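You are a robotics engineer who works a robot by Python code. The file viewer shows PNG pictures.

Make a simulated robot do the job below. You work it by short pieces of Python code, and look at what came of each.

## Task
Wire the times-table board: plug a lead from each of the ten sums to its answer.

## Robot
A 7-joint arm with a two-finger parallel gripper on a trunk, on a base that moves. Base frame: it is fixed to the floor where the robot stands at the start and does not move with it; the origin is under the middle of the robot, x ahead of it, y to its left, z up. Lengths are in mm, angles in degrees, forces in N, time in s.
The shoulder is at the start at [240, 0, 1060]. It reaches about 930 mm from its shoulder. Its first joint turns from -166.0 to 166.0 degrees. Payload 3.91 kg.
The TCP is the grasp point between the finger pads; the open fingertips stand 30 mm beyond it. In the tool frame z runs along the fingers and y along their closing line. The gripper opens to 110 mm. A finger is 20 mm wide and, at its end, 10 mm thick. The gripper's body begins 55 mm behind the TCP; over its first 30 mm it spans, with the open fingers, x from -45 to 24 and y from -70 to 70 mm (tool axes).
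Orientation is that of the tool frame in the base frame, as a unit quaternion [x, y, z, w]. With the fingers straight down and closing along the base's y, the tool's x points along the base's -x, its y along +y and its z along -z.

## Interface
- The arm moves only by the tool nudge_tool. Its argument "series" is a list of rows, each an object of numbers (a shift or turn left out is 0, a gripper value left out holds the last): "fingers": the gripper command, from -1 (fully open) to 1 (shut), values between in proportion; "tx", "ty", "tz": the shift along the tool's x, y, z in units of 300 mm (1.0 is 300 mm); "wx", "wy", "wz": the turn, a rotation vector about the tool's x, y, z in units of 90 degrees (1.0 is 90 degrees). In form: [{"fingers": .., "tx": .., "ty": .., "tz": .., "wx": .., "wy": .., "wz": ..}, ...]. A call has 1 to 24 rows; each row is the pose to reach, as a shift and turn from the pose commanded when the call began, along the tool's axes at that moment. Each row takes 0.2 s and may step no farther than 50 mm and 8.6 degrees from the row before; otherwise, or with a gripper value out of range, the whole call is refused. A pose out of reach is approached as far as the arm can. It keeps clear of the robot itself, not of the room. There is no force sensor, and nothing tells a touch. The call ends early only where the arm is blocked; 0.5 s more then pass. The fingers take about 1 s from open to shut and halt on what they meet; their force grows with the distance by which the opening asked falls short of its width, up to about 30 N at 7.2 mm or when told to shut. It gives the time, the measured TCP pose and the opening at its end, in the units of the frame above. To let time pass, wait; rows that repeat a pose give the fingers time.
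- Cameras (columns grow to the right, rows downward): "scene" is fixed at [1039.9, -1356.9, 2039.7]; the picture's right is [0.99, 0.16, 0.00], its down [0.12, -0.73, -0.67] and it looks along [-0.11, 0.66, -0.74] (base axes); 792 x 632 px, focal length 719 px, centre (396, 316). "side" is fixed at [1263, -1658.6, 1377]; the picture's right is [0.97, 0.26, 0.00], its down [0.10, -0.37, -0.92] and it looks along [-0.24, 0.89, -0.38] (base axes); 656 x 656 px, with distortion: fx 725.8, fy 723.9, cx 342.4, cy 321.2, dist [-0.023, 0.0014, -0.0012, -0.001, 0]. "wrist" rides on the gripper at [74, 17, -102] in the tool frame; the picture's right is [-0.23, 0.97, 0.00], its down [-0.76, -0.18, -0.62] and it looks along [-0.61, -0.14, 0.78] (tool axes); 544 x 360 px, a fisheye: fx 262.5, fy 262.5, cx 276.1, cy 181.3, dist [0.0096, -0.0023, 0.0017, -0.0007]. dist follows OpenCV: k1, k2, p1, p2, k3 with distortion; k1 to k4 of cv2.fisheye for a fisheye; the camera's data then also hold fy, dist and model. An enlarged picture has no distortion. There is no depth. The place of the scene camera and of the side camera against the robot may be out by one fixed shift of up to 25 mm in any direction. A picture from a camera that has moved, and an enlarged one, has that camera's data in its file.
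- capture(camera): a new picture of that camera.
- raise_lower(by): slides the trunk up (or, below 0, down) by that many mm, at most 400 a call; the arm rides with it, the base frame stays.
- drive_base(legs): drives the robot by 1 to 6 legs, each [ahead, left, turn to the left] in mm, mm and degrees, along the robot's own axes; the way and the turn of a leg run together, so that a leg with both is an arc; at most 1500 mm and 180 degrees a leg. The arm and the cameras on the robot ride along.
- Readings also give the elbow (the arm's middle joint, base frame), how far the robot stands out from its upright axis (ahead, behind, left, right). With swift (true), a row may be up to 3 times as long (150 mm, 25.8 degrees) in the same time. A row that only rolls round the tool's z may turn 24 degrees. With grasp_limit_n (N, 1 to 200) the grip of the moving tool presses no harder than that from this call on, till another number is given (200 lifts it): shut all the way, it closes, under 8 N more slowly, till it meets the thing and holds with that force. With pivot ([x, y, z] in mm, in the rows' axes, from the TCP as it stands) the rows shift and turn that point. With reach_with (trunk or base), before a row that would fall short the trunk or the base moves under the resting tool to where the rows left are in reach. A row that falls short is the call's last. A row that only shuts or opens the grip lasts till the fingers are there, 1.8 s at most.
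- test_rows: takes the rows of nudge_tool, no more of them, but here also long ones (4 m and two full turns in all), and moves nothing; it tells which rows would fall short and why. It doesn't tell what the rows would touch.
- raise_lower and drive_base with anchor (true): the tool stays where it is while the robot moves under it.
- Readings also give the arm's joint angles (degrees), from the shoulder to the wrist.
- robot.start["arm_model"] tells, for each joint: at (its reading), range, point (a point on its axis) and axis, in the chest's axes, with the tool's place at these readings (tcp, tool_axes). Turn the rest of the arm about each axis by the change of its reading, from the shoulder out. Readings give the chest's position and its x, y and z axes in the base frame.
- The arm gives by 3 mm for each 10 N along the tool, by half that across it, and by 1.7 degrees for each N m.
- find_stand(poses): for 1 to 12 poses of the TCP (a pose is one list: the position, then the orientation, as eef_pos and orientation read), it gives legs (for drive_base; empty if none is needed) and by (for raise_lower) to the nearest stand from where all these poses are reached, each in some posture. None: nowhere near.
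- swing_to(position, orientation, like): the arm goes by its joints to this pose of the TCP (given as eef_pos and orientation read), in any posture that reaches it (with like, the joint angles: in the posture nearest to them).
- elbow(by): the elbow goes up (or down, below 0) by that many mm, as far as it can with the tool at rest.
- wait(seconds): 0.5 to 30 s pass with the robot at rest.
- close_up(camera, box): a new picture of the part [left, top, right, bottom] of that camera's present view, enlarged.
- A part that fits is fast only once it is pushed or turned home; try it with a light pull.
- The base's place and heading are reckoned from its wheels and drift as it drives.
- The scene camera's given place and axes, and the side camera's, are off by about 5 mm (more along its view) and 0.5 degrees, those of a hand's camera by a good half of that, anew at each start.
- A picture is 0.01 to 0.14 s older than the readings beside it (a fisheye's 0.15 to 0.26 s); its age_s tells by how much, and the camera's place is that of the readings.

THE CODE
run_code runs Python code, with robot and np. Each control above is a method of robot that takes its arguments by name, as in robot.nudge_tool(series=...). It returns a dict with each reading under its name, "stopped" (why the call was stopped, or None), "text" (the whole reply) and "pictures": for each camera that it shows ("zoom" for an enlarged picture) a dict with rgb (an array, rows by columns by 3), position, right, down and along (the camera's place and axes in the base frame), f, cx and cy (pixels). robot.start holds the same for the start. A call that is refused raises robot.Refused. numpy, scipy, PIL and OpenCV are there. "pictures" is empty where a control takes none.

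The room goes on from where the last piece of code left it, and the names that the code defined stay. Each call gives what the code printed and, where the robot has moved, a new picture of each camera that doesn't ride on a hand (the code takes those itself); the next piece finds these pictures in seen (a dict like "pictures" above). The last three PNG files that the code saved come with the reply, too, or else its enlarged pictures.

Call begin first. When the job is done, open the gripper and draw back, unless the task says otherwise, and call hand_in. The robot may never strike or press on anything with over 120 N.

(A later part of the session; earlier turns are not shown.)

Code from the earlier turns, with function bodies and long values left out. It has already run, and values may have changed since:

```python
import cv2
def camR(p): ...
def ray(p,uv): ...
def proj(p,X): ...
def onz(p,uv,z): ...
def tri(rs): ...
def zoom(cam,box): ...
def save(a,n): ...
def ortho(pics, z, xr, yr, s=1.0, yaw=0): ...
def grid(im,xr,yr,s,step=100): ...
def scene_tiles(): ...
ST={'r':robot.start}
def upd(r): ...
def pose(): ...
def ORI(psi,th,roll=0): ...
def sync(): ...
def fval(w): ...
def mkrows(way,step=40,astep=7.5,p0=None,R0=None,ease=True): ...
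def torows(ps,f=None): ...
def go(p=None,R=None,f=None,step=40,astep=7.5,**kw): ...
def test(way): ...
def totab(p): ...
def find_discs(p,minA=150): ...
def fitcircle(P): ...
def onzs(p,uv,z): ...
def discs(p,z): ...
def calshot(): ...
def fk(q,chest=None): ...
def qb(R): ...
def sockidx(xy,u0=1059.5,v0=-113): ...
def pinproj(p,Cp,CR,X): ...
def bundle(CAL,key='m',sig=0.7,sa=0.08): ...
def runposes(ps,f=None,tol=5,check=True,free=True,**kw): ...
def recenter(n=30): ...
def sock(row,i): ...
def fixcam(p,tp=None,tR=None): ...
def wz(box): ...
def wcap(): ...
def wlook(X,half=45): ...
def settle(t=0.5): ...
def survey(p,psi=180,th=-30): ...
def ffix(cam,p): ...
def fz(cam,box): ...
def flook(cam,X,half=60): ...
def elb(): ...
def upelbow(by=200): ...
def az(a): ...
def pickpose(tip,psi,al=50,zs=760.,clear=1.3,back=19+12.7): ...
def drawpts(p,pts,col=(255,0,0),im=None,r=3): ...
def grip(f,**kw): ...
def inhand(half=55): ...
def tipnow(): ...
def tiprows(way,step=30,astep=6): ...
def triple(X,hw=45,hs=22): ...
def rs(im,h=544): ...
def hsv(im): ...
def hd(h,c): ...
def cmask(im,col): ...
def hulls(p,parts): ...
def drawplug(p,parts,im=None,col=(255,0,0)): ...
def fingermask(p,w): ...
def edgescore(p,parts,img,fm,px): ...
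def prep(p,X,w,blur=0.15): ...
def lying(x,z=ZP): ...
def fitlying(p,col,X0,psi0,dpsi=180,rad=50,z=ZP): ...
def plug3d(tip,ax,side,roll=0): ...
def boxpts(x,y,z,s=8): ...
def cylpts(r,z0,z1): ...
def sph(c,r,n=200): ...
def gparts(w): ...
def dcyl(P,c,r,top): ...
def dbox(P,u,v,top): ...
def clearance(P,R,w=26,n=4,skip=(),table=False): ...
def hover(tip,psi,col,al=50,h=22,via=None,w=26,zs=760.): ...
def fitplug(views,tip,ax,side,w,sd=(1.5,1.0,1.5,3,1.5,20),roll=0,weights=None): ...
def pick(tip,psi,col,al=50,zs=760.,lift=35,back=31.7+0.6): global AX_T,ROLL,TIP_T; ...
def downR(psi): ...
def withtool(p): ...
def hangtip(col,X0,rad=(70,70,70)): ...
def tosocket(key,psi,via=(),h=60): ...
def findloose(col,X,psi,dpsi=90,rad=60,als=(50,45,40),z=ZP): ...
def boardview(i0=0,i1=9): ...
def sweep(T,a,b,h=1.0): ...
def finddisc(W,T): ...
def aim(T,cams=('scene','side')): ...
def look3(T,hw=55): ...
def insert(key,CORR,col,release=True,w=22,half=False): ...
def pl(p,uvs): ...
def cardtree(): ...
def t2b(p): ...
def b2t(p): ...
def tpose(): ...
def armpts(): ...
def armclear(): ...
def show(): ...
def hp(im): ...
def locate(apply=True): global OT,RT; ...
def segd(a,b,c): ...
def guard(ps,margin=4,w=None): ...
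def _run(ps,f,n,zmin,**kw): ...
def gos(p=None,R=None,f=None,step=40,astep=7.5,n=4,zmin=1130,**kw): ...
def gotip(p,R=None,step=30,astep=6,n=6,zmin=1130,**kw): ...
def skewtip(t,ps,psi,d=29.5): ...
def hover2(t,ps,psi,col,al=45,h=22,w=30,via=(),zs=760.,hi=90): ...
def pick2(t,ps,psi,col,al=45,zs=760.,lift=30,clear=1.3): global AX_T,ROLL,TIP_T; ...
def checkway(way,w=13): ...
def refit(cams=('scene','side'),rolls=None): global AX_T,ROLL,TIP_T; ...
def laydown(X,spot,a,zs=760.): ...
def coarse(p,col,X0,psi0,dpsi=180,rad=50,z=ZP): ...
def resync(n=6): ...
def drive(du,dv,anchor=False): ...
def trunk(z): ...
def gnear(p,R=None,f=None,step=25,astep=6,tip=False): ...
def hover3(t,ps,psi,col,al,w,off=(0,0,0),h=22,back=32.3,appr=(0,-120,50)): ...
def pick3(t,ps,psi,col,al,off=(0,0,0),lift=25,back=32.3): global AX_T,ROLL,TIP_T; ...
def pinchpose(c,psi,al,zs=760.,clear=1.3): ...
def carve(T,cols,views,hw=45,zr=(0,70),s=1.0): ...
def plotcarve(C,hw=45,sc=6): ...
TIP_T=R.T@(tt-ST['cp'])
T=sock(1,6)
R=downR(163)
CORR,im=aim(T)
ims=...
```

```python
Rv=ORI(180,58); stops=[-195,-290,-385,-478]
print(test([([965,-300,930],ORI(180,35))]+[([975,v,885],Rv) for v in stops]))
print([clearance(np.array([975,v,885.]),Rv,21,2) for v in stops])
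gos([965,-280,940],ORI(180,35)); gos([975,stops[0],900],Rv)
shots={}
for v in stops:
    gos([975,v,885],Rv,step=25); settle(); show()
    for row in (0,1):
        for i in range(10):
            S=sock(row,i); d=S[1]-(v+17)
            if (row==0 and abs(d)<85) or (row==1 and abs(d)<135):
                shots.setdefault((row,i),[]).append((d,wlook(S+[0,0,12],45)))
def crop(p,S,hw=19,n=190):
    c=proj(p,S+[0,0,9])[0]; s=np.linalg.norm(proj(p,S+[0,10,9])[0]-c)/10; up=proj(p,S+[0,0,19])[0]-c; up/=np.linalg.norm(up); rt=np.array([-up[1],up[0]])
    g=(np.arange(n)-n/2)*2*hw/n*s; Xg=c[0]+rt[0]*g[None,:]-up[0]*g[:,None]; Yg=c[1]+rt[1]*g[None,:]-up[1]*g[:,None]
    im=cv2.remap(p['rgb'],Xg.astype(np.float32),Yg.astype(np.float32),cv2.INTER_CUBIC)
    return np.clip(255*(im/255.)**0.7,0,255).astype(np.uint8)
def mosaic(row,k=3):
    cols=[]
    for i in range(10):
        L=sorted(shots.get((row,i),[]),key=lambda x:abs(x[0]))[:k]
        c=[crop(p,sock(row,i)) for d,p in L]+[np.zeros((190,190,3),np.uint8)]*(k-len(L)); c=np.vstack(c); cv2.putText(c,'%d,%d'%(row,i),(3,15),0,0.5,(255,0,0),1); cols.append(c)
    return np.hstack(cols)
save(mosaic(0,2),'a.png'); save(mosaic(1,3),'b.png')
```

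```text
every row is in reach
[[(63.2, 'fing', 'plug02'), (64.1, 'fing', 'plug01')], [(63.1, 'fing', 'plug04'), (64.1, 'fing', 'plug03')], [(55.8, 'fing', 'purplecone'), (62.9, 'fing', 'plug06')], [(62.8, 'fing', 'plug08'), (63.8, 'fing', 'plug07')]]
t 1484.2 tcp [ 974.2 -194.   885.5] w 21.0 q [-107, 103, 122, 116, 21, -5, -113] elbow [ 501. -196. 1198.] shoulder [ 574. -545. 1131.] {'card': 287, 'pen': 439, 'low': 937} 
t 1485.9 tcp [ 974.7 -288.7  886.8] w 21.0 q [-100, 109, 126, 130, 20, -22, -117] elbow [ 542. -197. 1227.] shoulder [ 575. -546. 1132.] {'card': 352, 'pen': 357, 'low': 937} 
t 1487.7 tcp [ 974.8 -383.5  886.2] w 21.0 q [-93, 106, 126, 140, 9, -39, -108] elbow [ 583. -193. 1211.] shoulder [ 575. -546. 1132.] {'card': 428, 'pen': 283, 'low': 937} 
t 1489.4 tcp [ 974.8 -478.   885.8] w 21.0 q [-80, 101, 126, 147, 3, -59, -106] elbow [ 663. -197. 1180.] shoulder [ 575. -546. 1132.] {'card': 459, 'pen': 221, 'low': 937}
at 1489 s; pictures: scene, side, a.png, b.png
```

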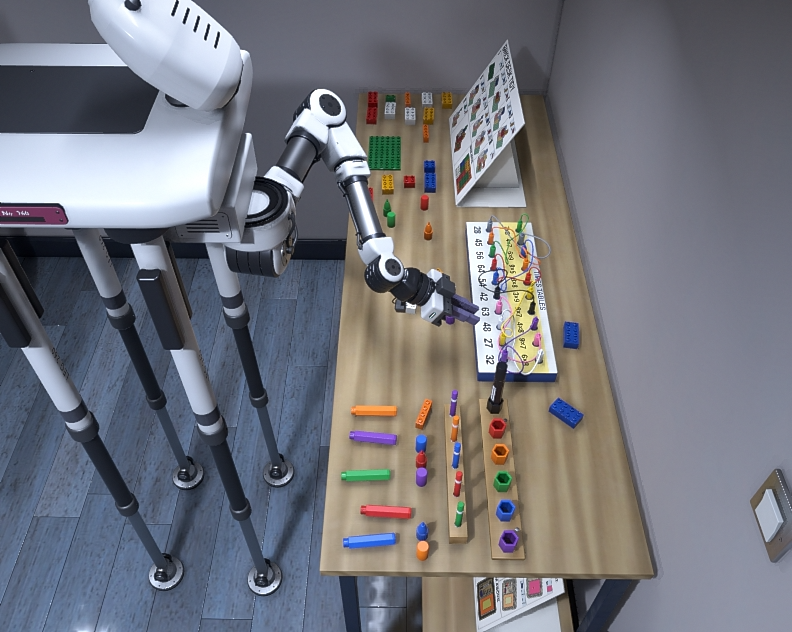

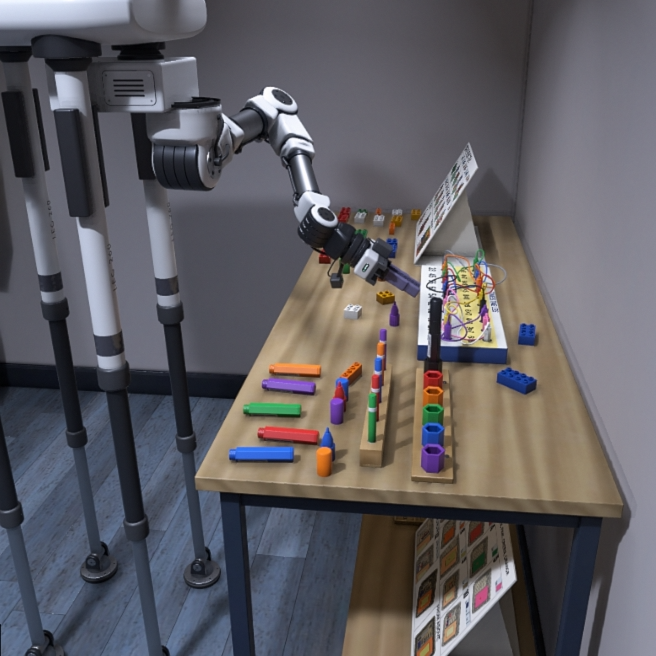

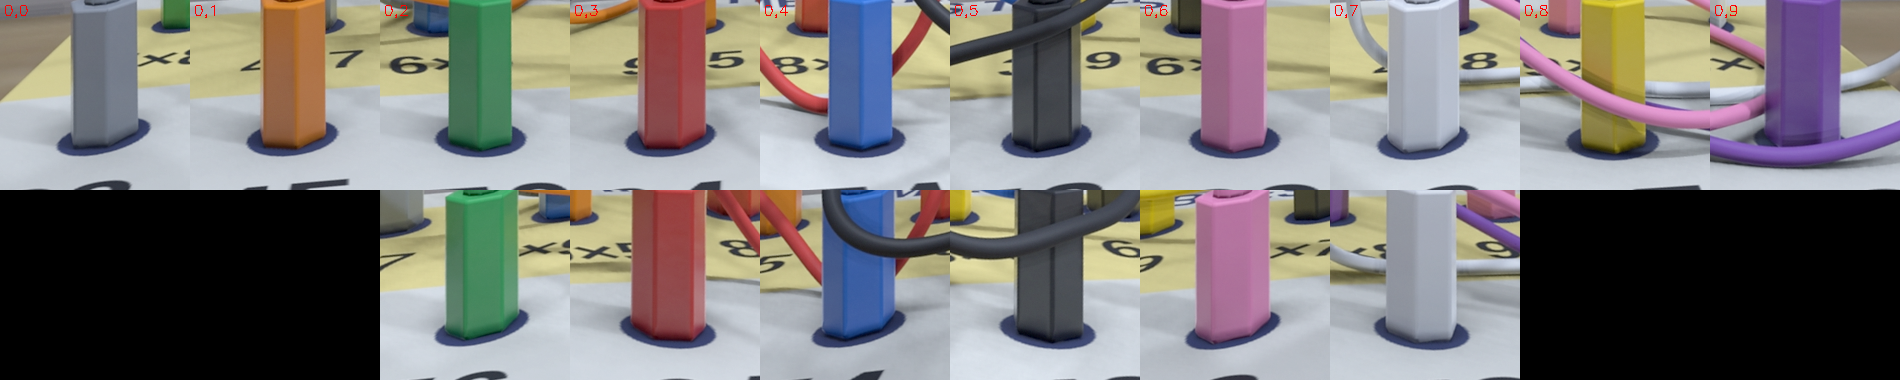

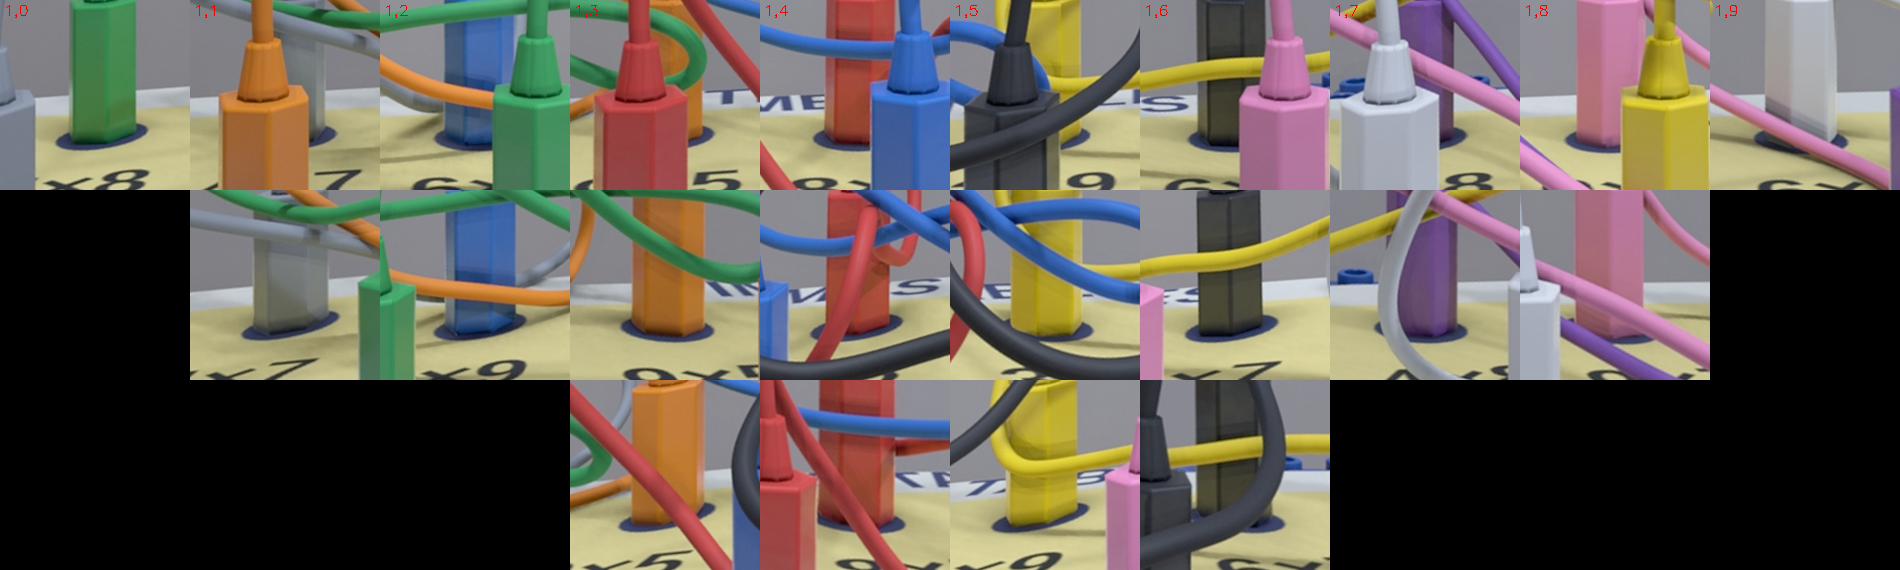

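```python
def foot(p,S,hw=13,n=360,h=200):
    c=proj(p,S+[0,0,2])[0]; s=np.linalg.norm(proj(p,S+[0,10,2])[0]-c)/10; up=proj(p,S+[0,0,12])[0]-c; up/=np.linalg.norm(up); rt=np.array([-up[1],up[0]])
    gx=(np.arange(n)-n/2)*2*hw/n*s; gy=(np.arange(h)-h/2)*2*hw/n*s
    Xg=c[0]+rt[0]*gx[None,:]-up[0]*gy[:,None]; Yg=c[1]+rt[1]*gx[None,:]-up[1]*gy[:,None]
    im=cv2.remap(p['rgb'],Xg.astype(np.float32),Yg.astype(np.float32),cv2.INTER_CUBIC)
    return np.clip(255*(im/255.)**0.6,0,255).astype(np.uint8)
best={(1,0):0,(1,1):1,(1,2):1,(1,3):1,(1,4):1,(1,5):1,(1,6):1,(1,7):1,(1,8):1,(1,9):0}
tiles=[]
for row in (0,1):
    for i in range(10):
        L=sorted(shots[(row,i)],key=lambda x:abs(x[0])); im=foot(L[best.get((row,i),0)][1],sock(row,i)).copy(); cv2.putText(im,'%d,%d'%(row,i),(3,18),0,0.6,(255,0,0),2); tiles.append(im)
save(np.vstack([np.hstack(tiles[k:k+5]) for k in range(0,20,5)]),'a.png')
```

```text
at 1489 s; pictures: a.png
```

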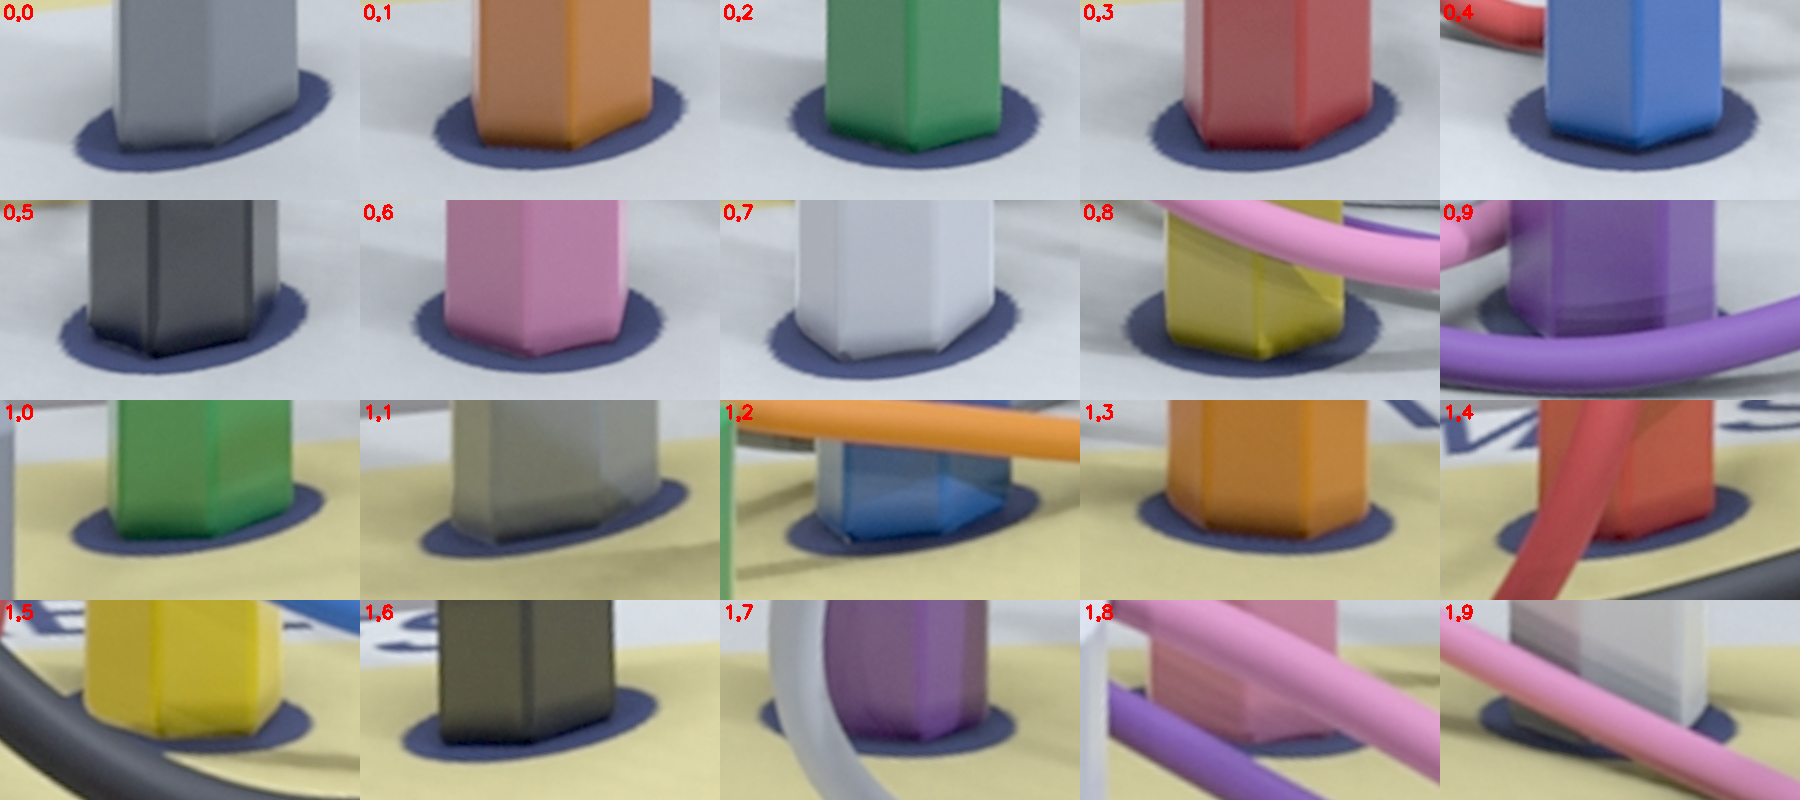

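```python
gos([960,-470,960],ORI(180,35)); gos([880,-440,1100],ORI(170,0)); grip(-1.0)
drive(-150,0); robot.wait(seconds=3); show()
s0=robot.start['pictures']['scene']['rgb']; s1=robot.capture(camera='scene')['pictures']['scene']['rgb']
d0=robot.start['pictures']['side']['rgb']; d1=robot.capture(camera='side')['pictures']['side']['rgb']
def trip(a,b,box,k):
    x0,y0,x1,y1=box; a=a[y0:y1,x0:x1]; b=b[y0:y1,x0:x1]
    df=np.clip(np.abs(cv2.GaussianBlur(a,(0,0),0.8).astype(int)-cv2.GaussianBlur(b,(0,0),0.8).astype(int))*3,0,255).astype(np.uint8)
    return cv2.resize(np.hstack([a,b,df]),None,fx=k,fy=k,interpolation=cv2.INTER_CUBIC)
save(trip(s0,s1,(315,30,660,632),1.8),'a.png'); save(trip(d0,d1,(190,130,630,656),1.45),'b.png')
```

```text
Traceback (most recent call last):
  File "code145", line 1, in <module>
    gos([960,-470,960],ORI(180,35)); gos([880,-440,1100],ORI(170,0)); grip(-1.0)
    ~~~^^^^^^^^^^^^^^^^^^^^^^^^^^^^
  File "code56", line 16, in gos
    def gos(p=None,R=None,f=None,step=40,astep=7.5,n=4,zmin=1130,**kw): _run(mkrows([(ST['cp'] if p is None else p,R)],step,astep),f,n,zmin,**kw)
                                                                        ~~~~^^^^^^^^^^^^^^^^^^^^^^^^^^^^^^^^^^^^^^^^^^^^^^^^^^^^^^^^^^^^^^^^^^^^^
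  File "code56", line 12, in _run
    runposes(ps[i:i+n],f,**kw)
    ~~~~~~~~^^^^^^^^^^^^^^^^^^
  File "code11", line 9, in runposes
    if 'every row is in reach' not in t: raise RuntimeError('reach: '+t)
                                         ^^^^^^^^^^^^^^^^^^^^^^^^^^^^^^^
RuntimeError: reach: would fall short: row 1, 2, 3, 4 (row 1: joint 4 at its end (1 is at the shoulder); short by 19.0 mm and 5.0 degrees; another posture of the arm reaches the last pose; with reach_with the robot looks for a place from which the rows are in reach)
at 1489 s; pictures: scene, side
```

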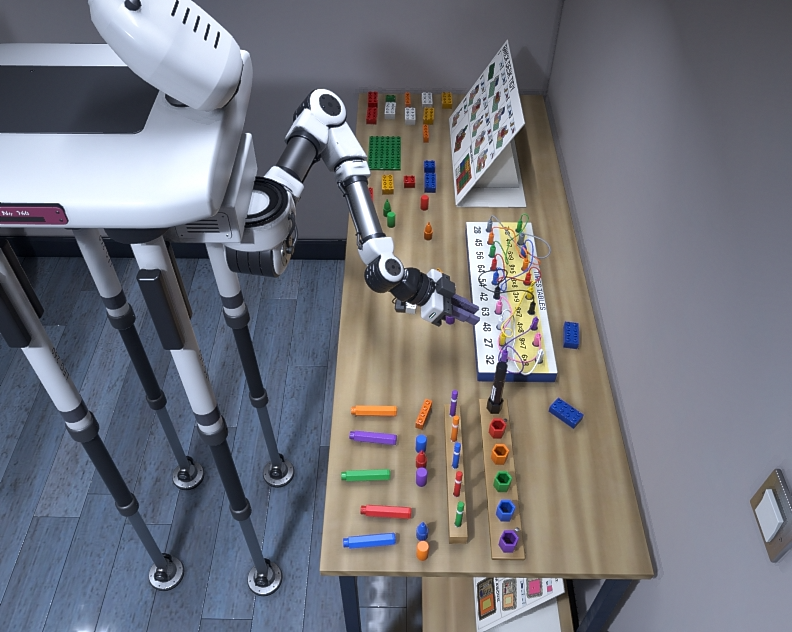

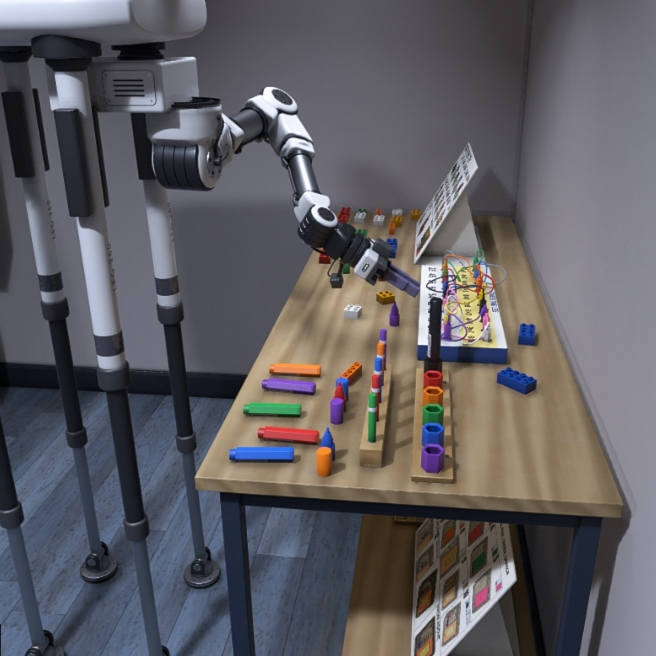

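```python
gos([978,-385,888],Rv,step=25); gos([985,-330,960],ORI(180,30)); gos([900,-400,1100],ORI(170,0)); grip(-1.0); show()
drive(-200,0); robot.wait(seconds=3); show()
s0=robot.start['pictures']['scene']['rgb']; s1=robot.capture(camera='scene')['pictures']['scene']['rgb']
d0=robot.start['pictures']['side']['rgb']; d1=robot.capture(camera='side')['pictures']['side']['rgb']
def trip(a,b,box,k):
    x0,y0,x1,y1=box; a=a[y0:y1,x0:x1]; b=b[y0:y1,x0:x1]
    df=np.clip(np.abs(cv2.GaussianBlur(a,(0,0),0.8).astype(int)-cv2.GaussianBlur(b,(0,0),0.8).astype(int))*3,0,255).astype(np.uint8)
    return cv2.resize(np.hstack([a,b,df]),None,fx=k,fy=k,interpolation=cv2.INTER_CUBIC)
save(trip(s0,s1,(315,30,660,632),1.8),'a.png'); save(trip(d0,d1,(190,130,630,656),1.45),'b.png')
```

```text
t 1496.5 tcp [ 899.8 -399.2 1101. ] w 109.7 q [-93, 110, 71, 125, -118, -93, -26] elbow [ 594. -211. 1270.] shoulder [ 573. -545. 1133.] {'card': 495, 'pen': 409, 'low': 1075} 
drive None [209.7, -525.2, 8.7] tool moved [-206.49    2.2     0.4 ]
recenter 6 [0.22 0.8  0.85] [-0.04  0.01  0.02] sd [0.69 0.74 0.89] [0.05 0.01 0.04]
t 1503.0 tcp [ 694.1 -396.9 1101.7] w 109.7 q [-93, 111, 71, 124, -118, -93, -26] elbow [ 387. -213. 1267.] shoulder [ 369. -545. 1132.] {'card': 609, 'pen': 500, 'low': 1074}
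at 1506 s; pictures: scene, side, a.png, b.png
```

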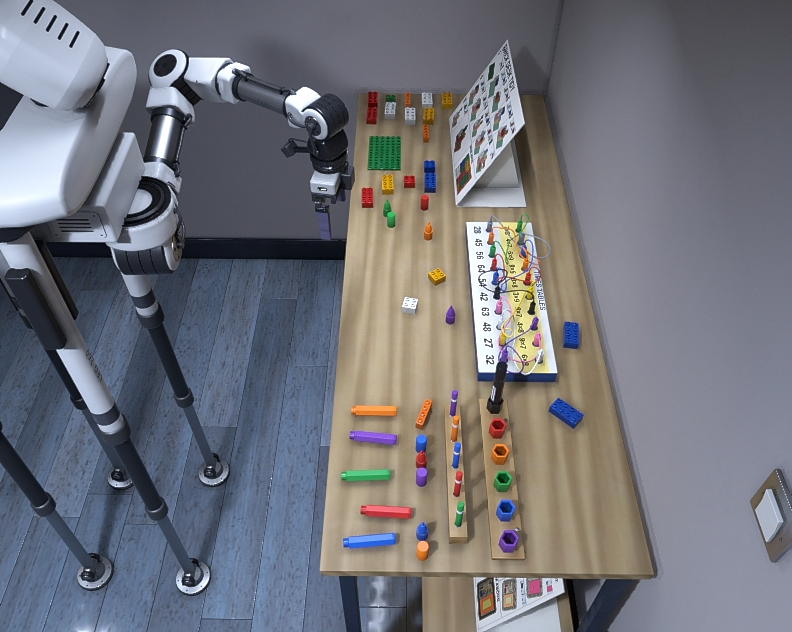

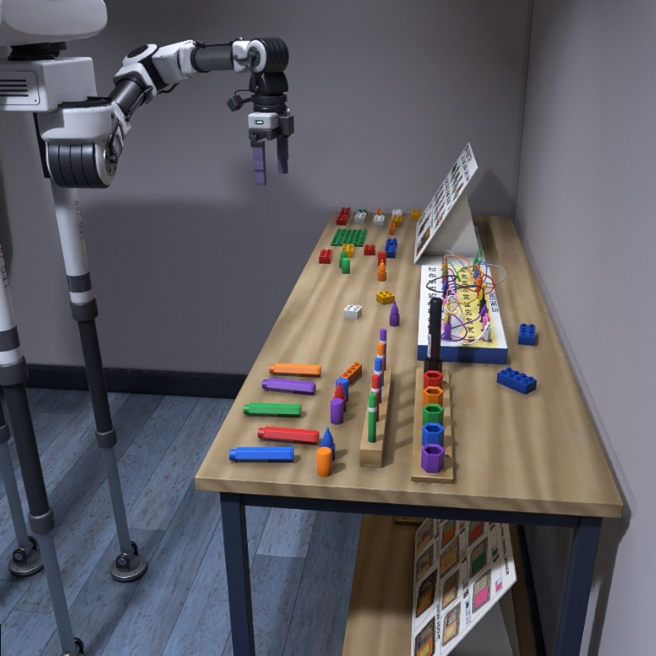

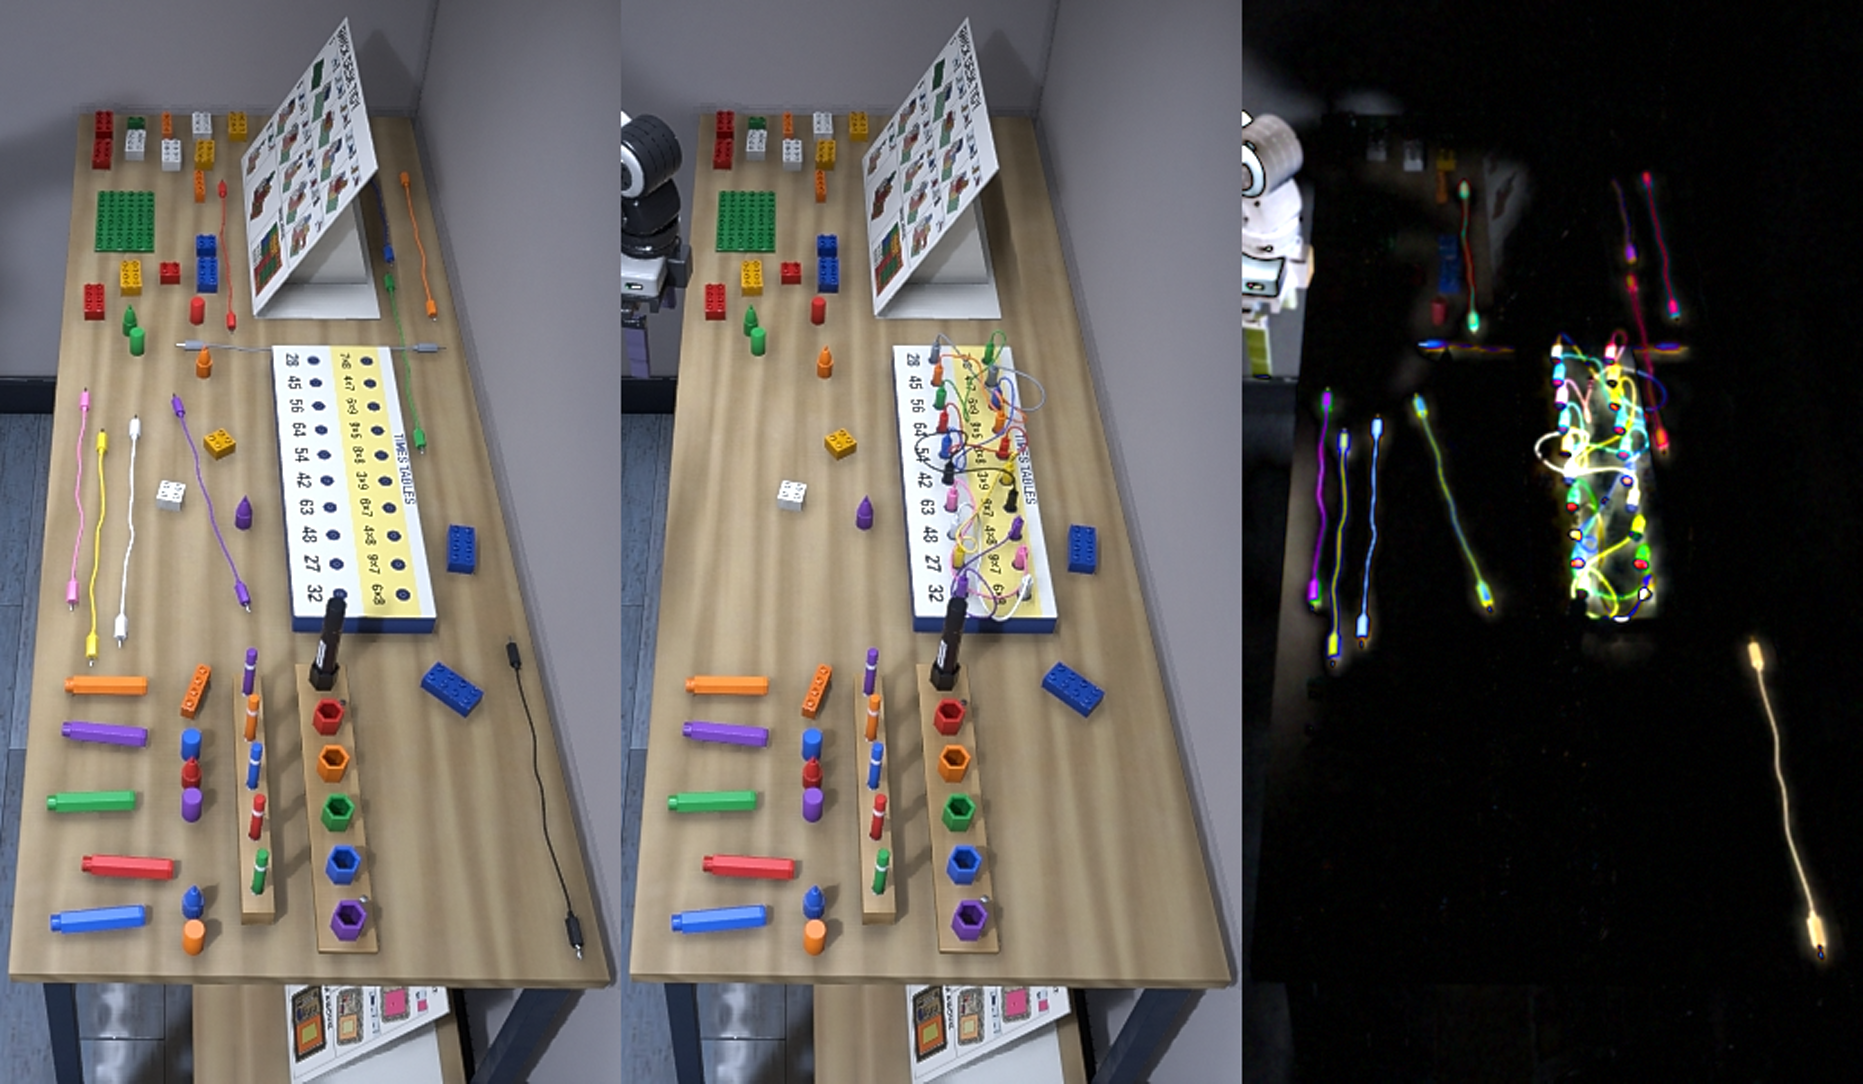

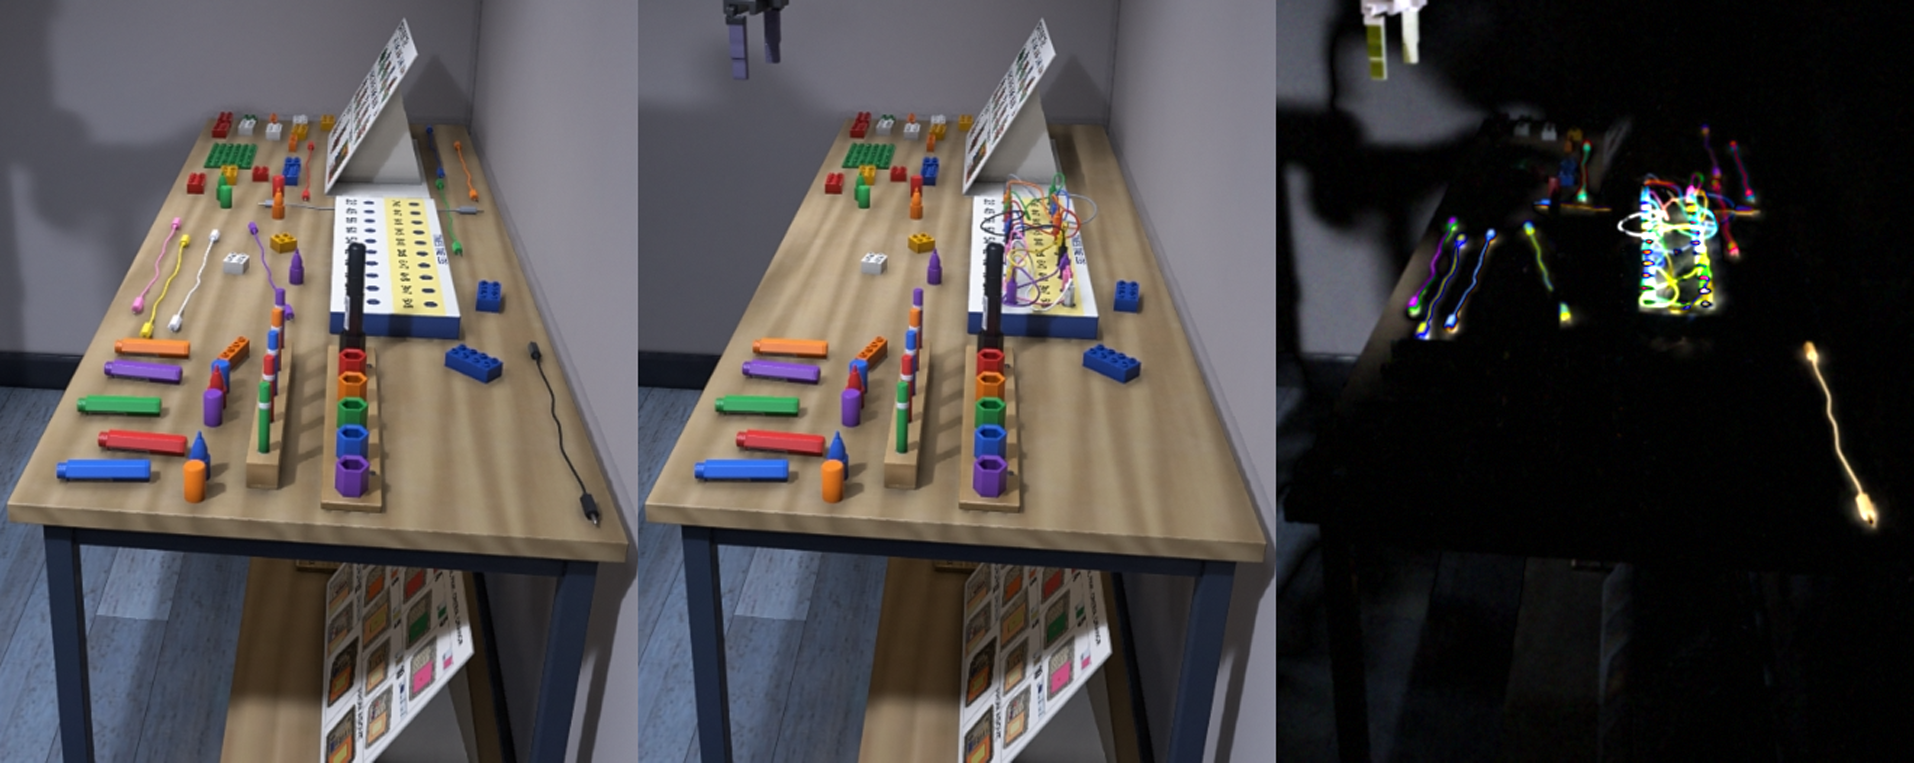

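Request:
hand_in()

```text
Handed in.
```

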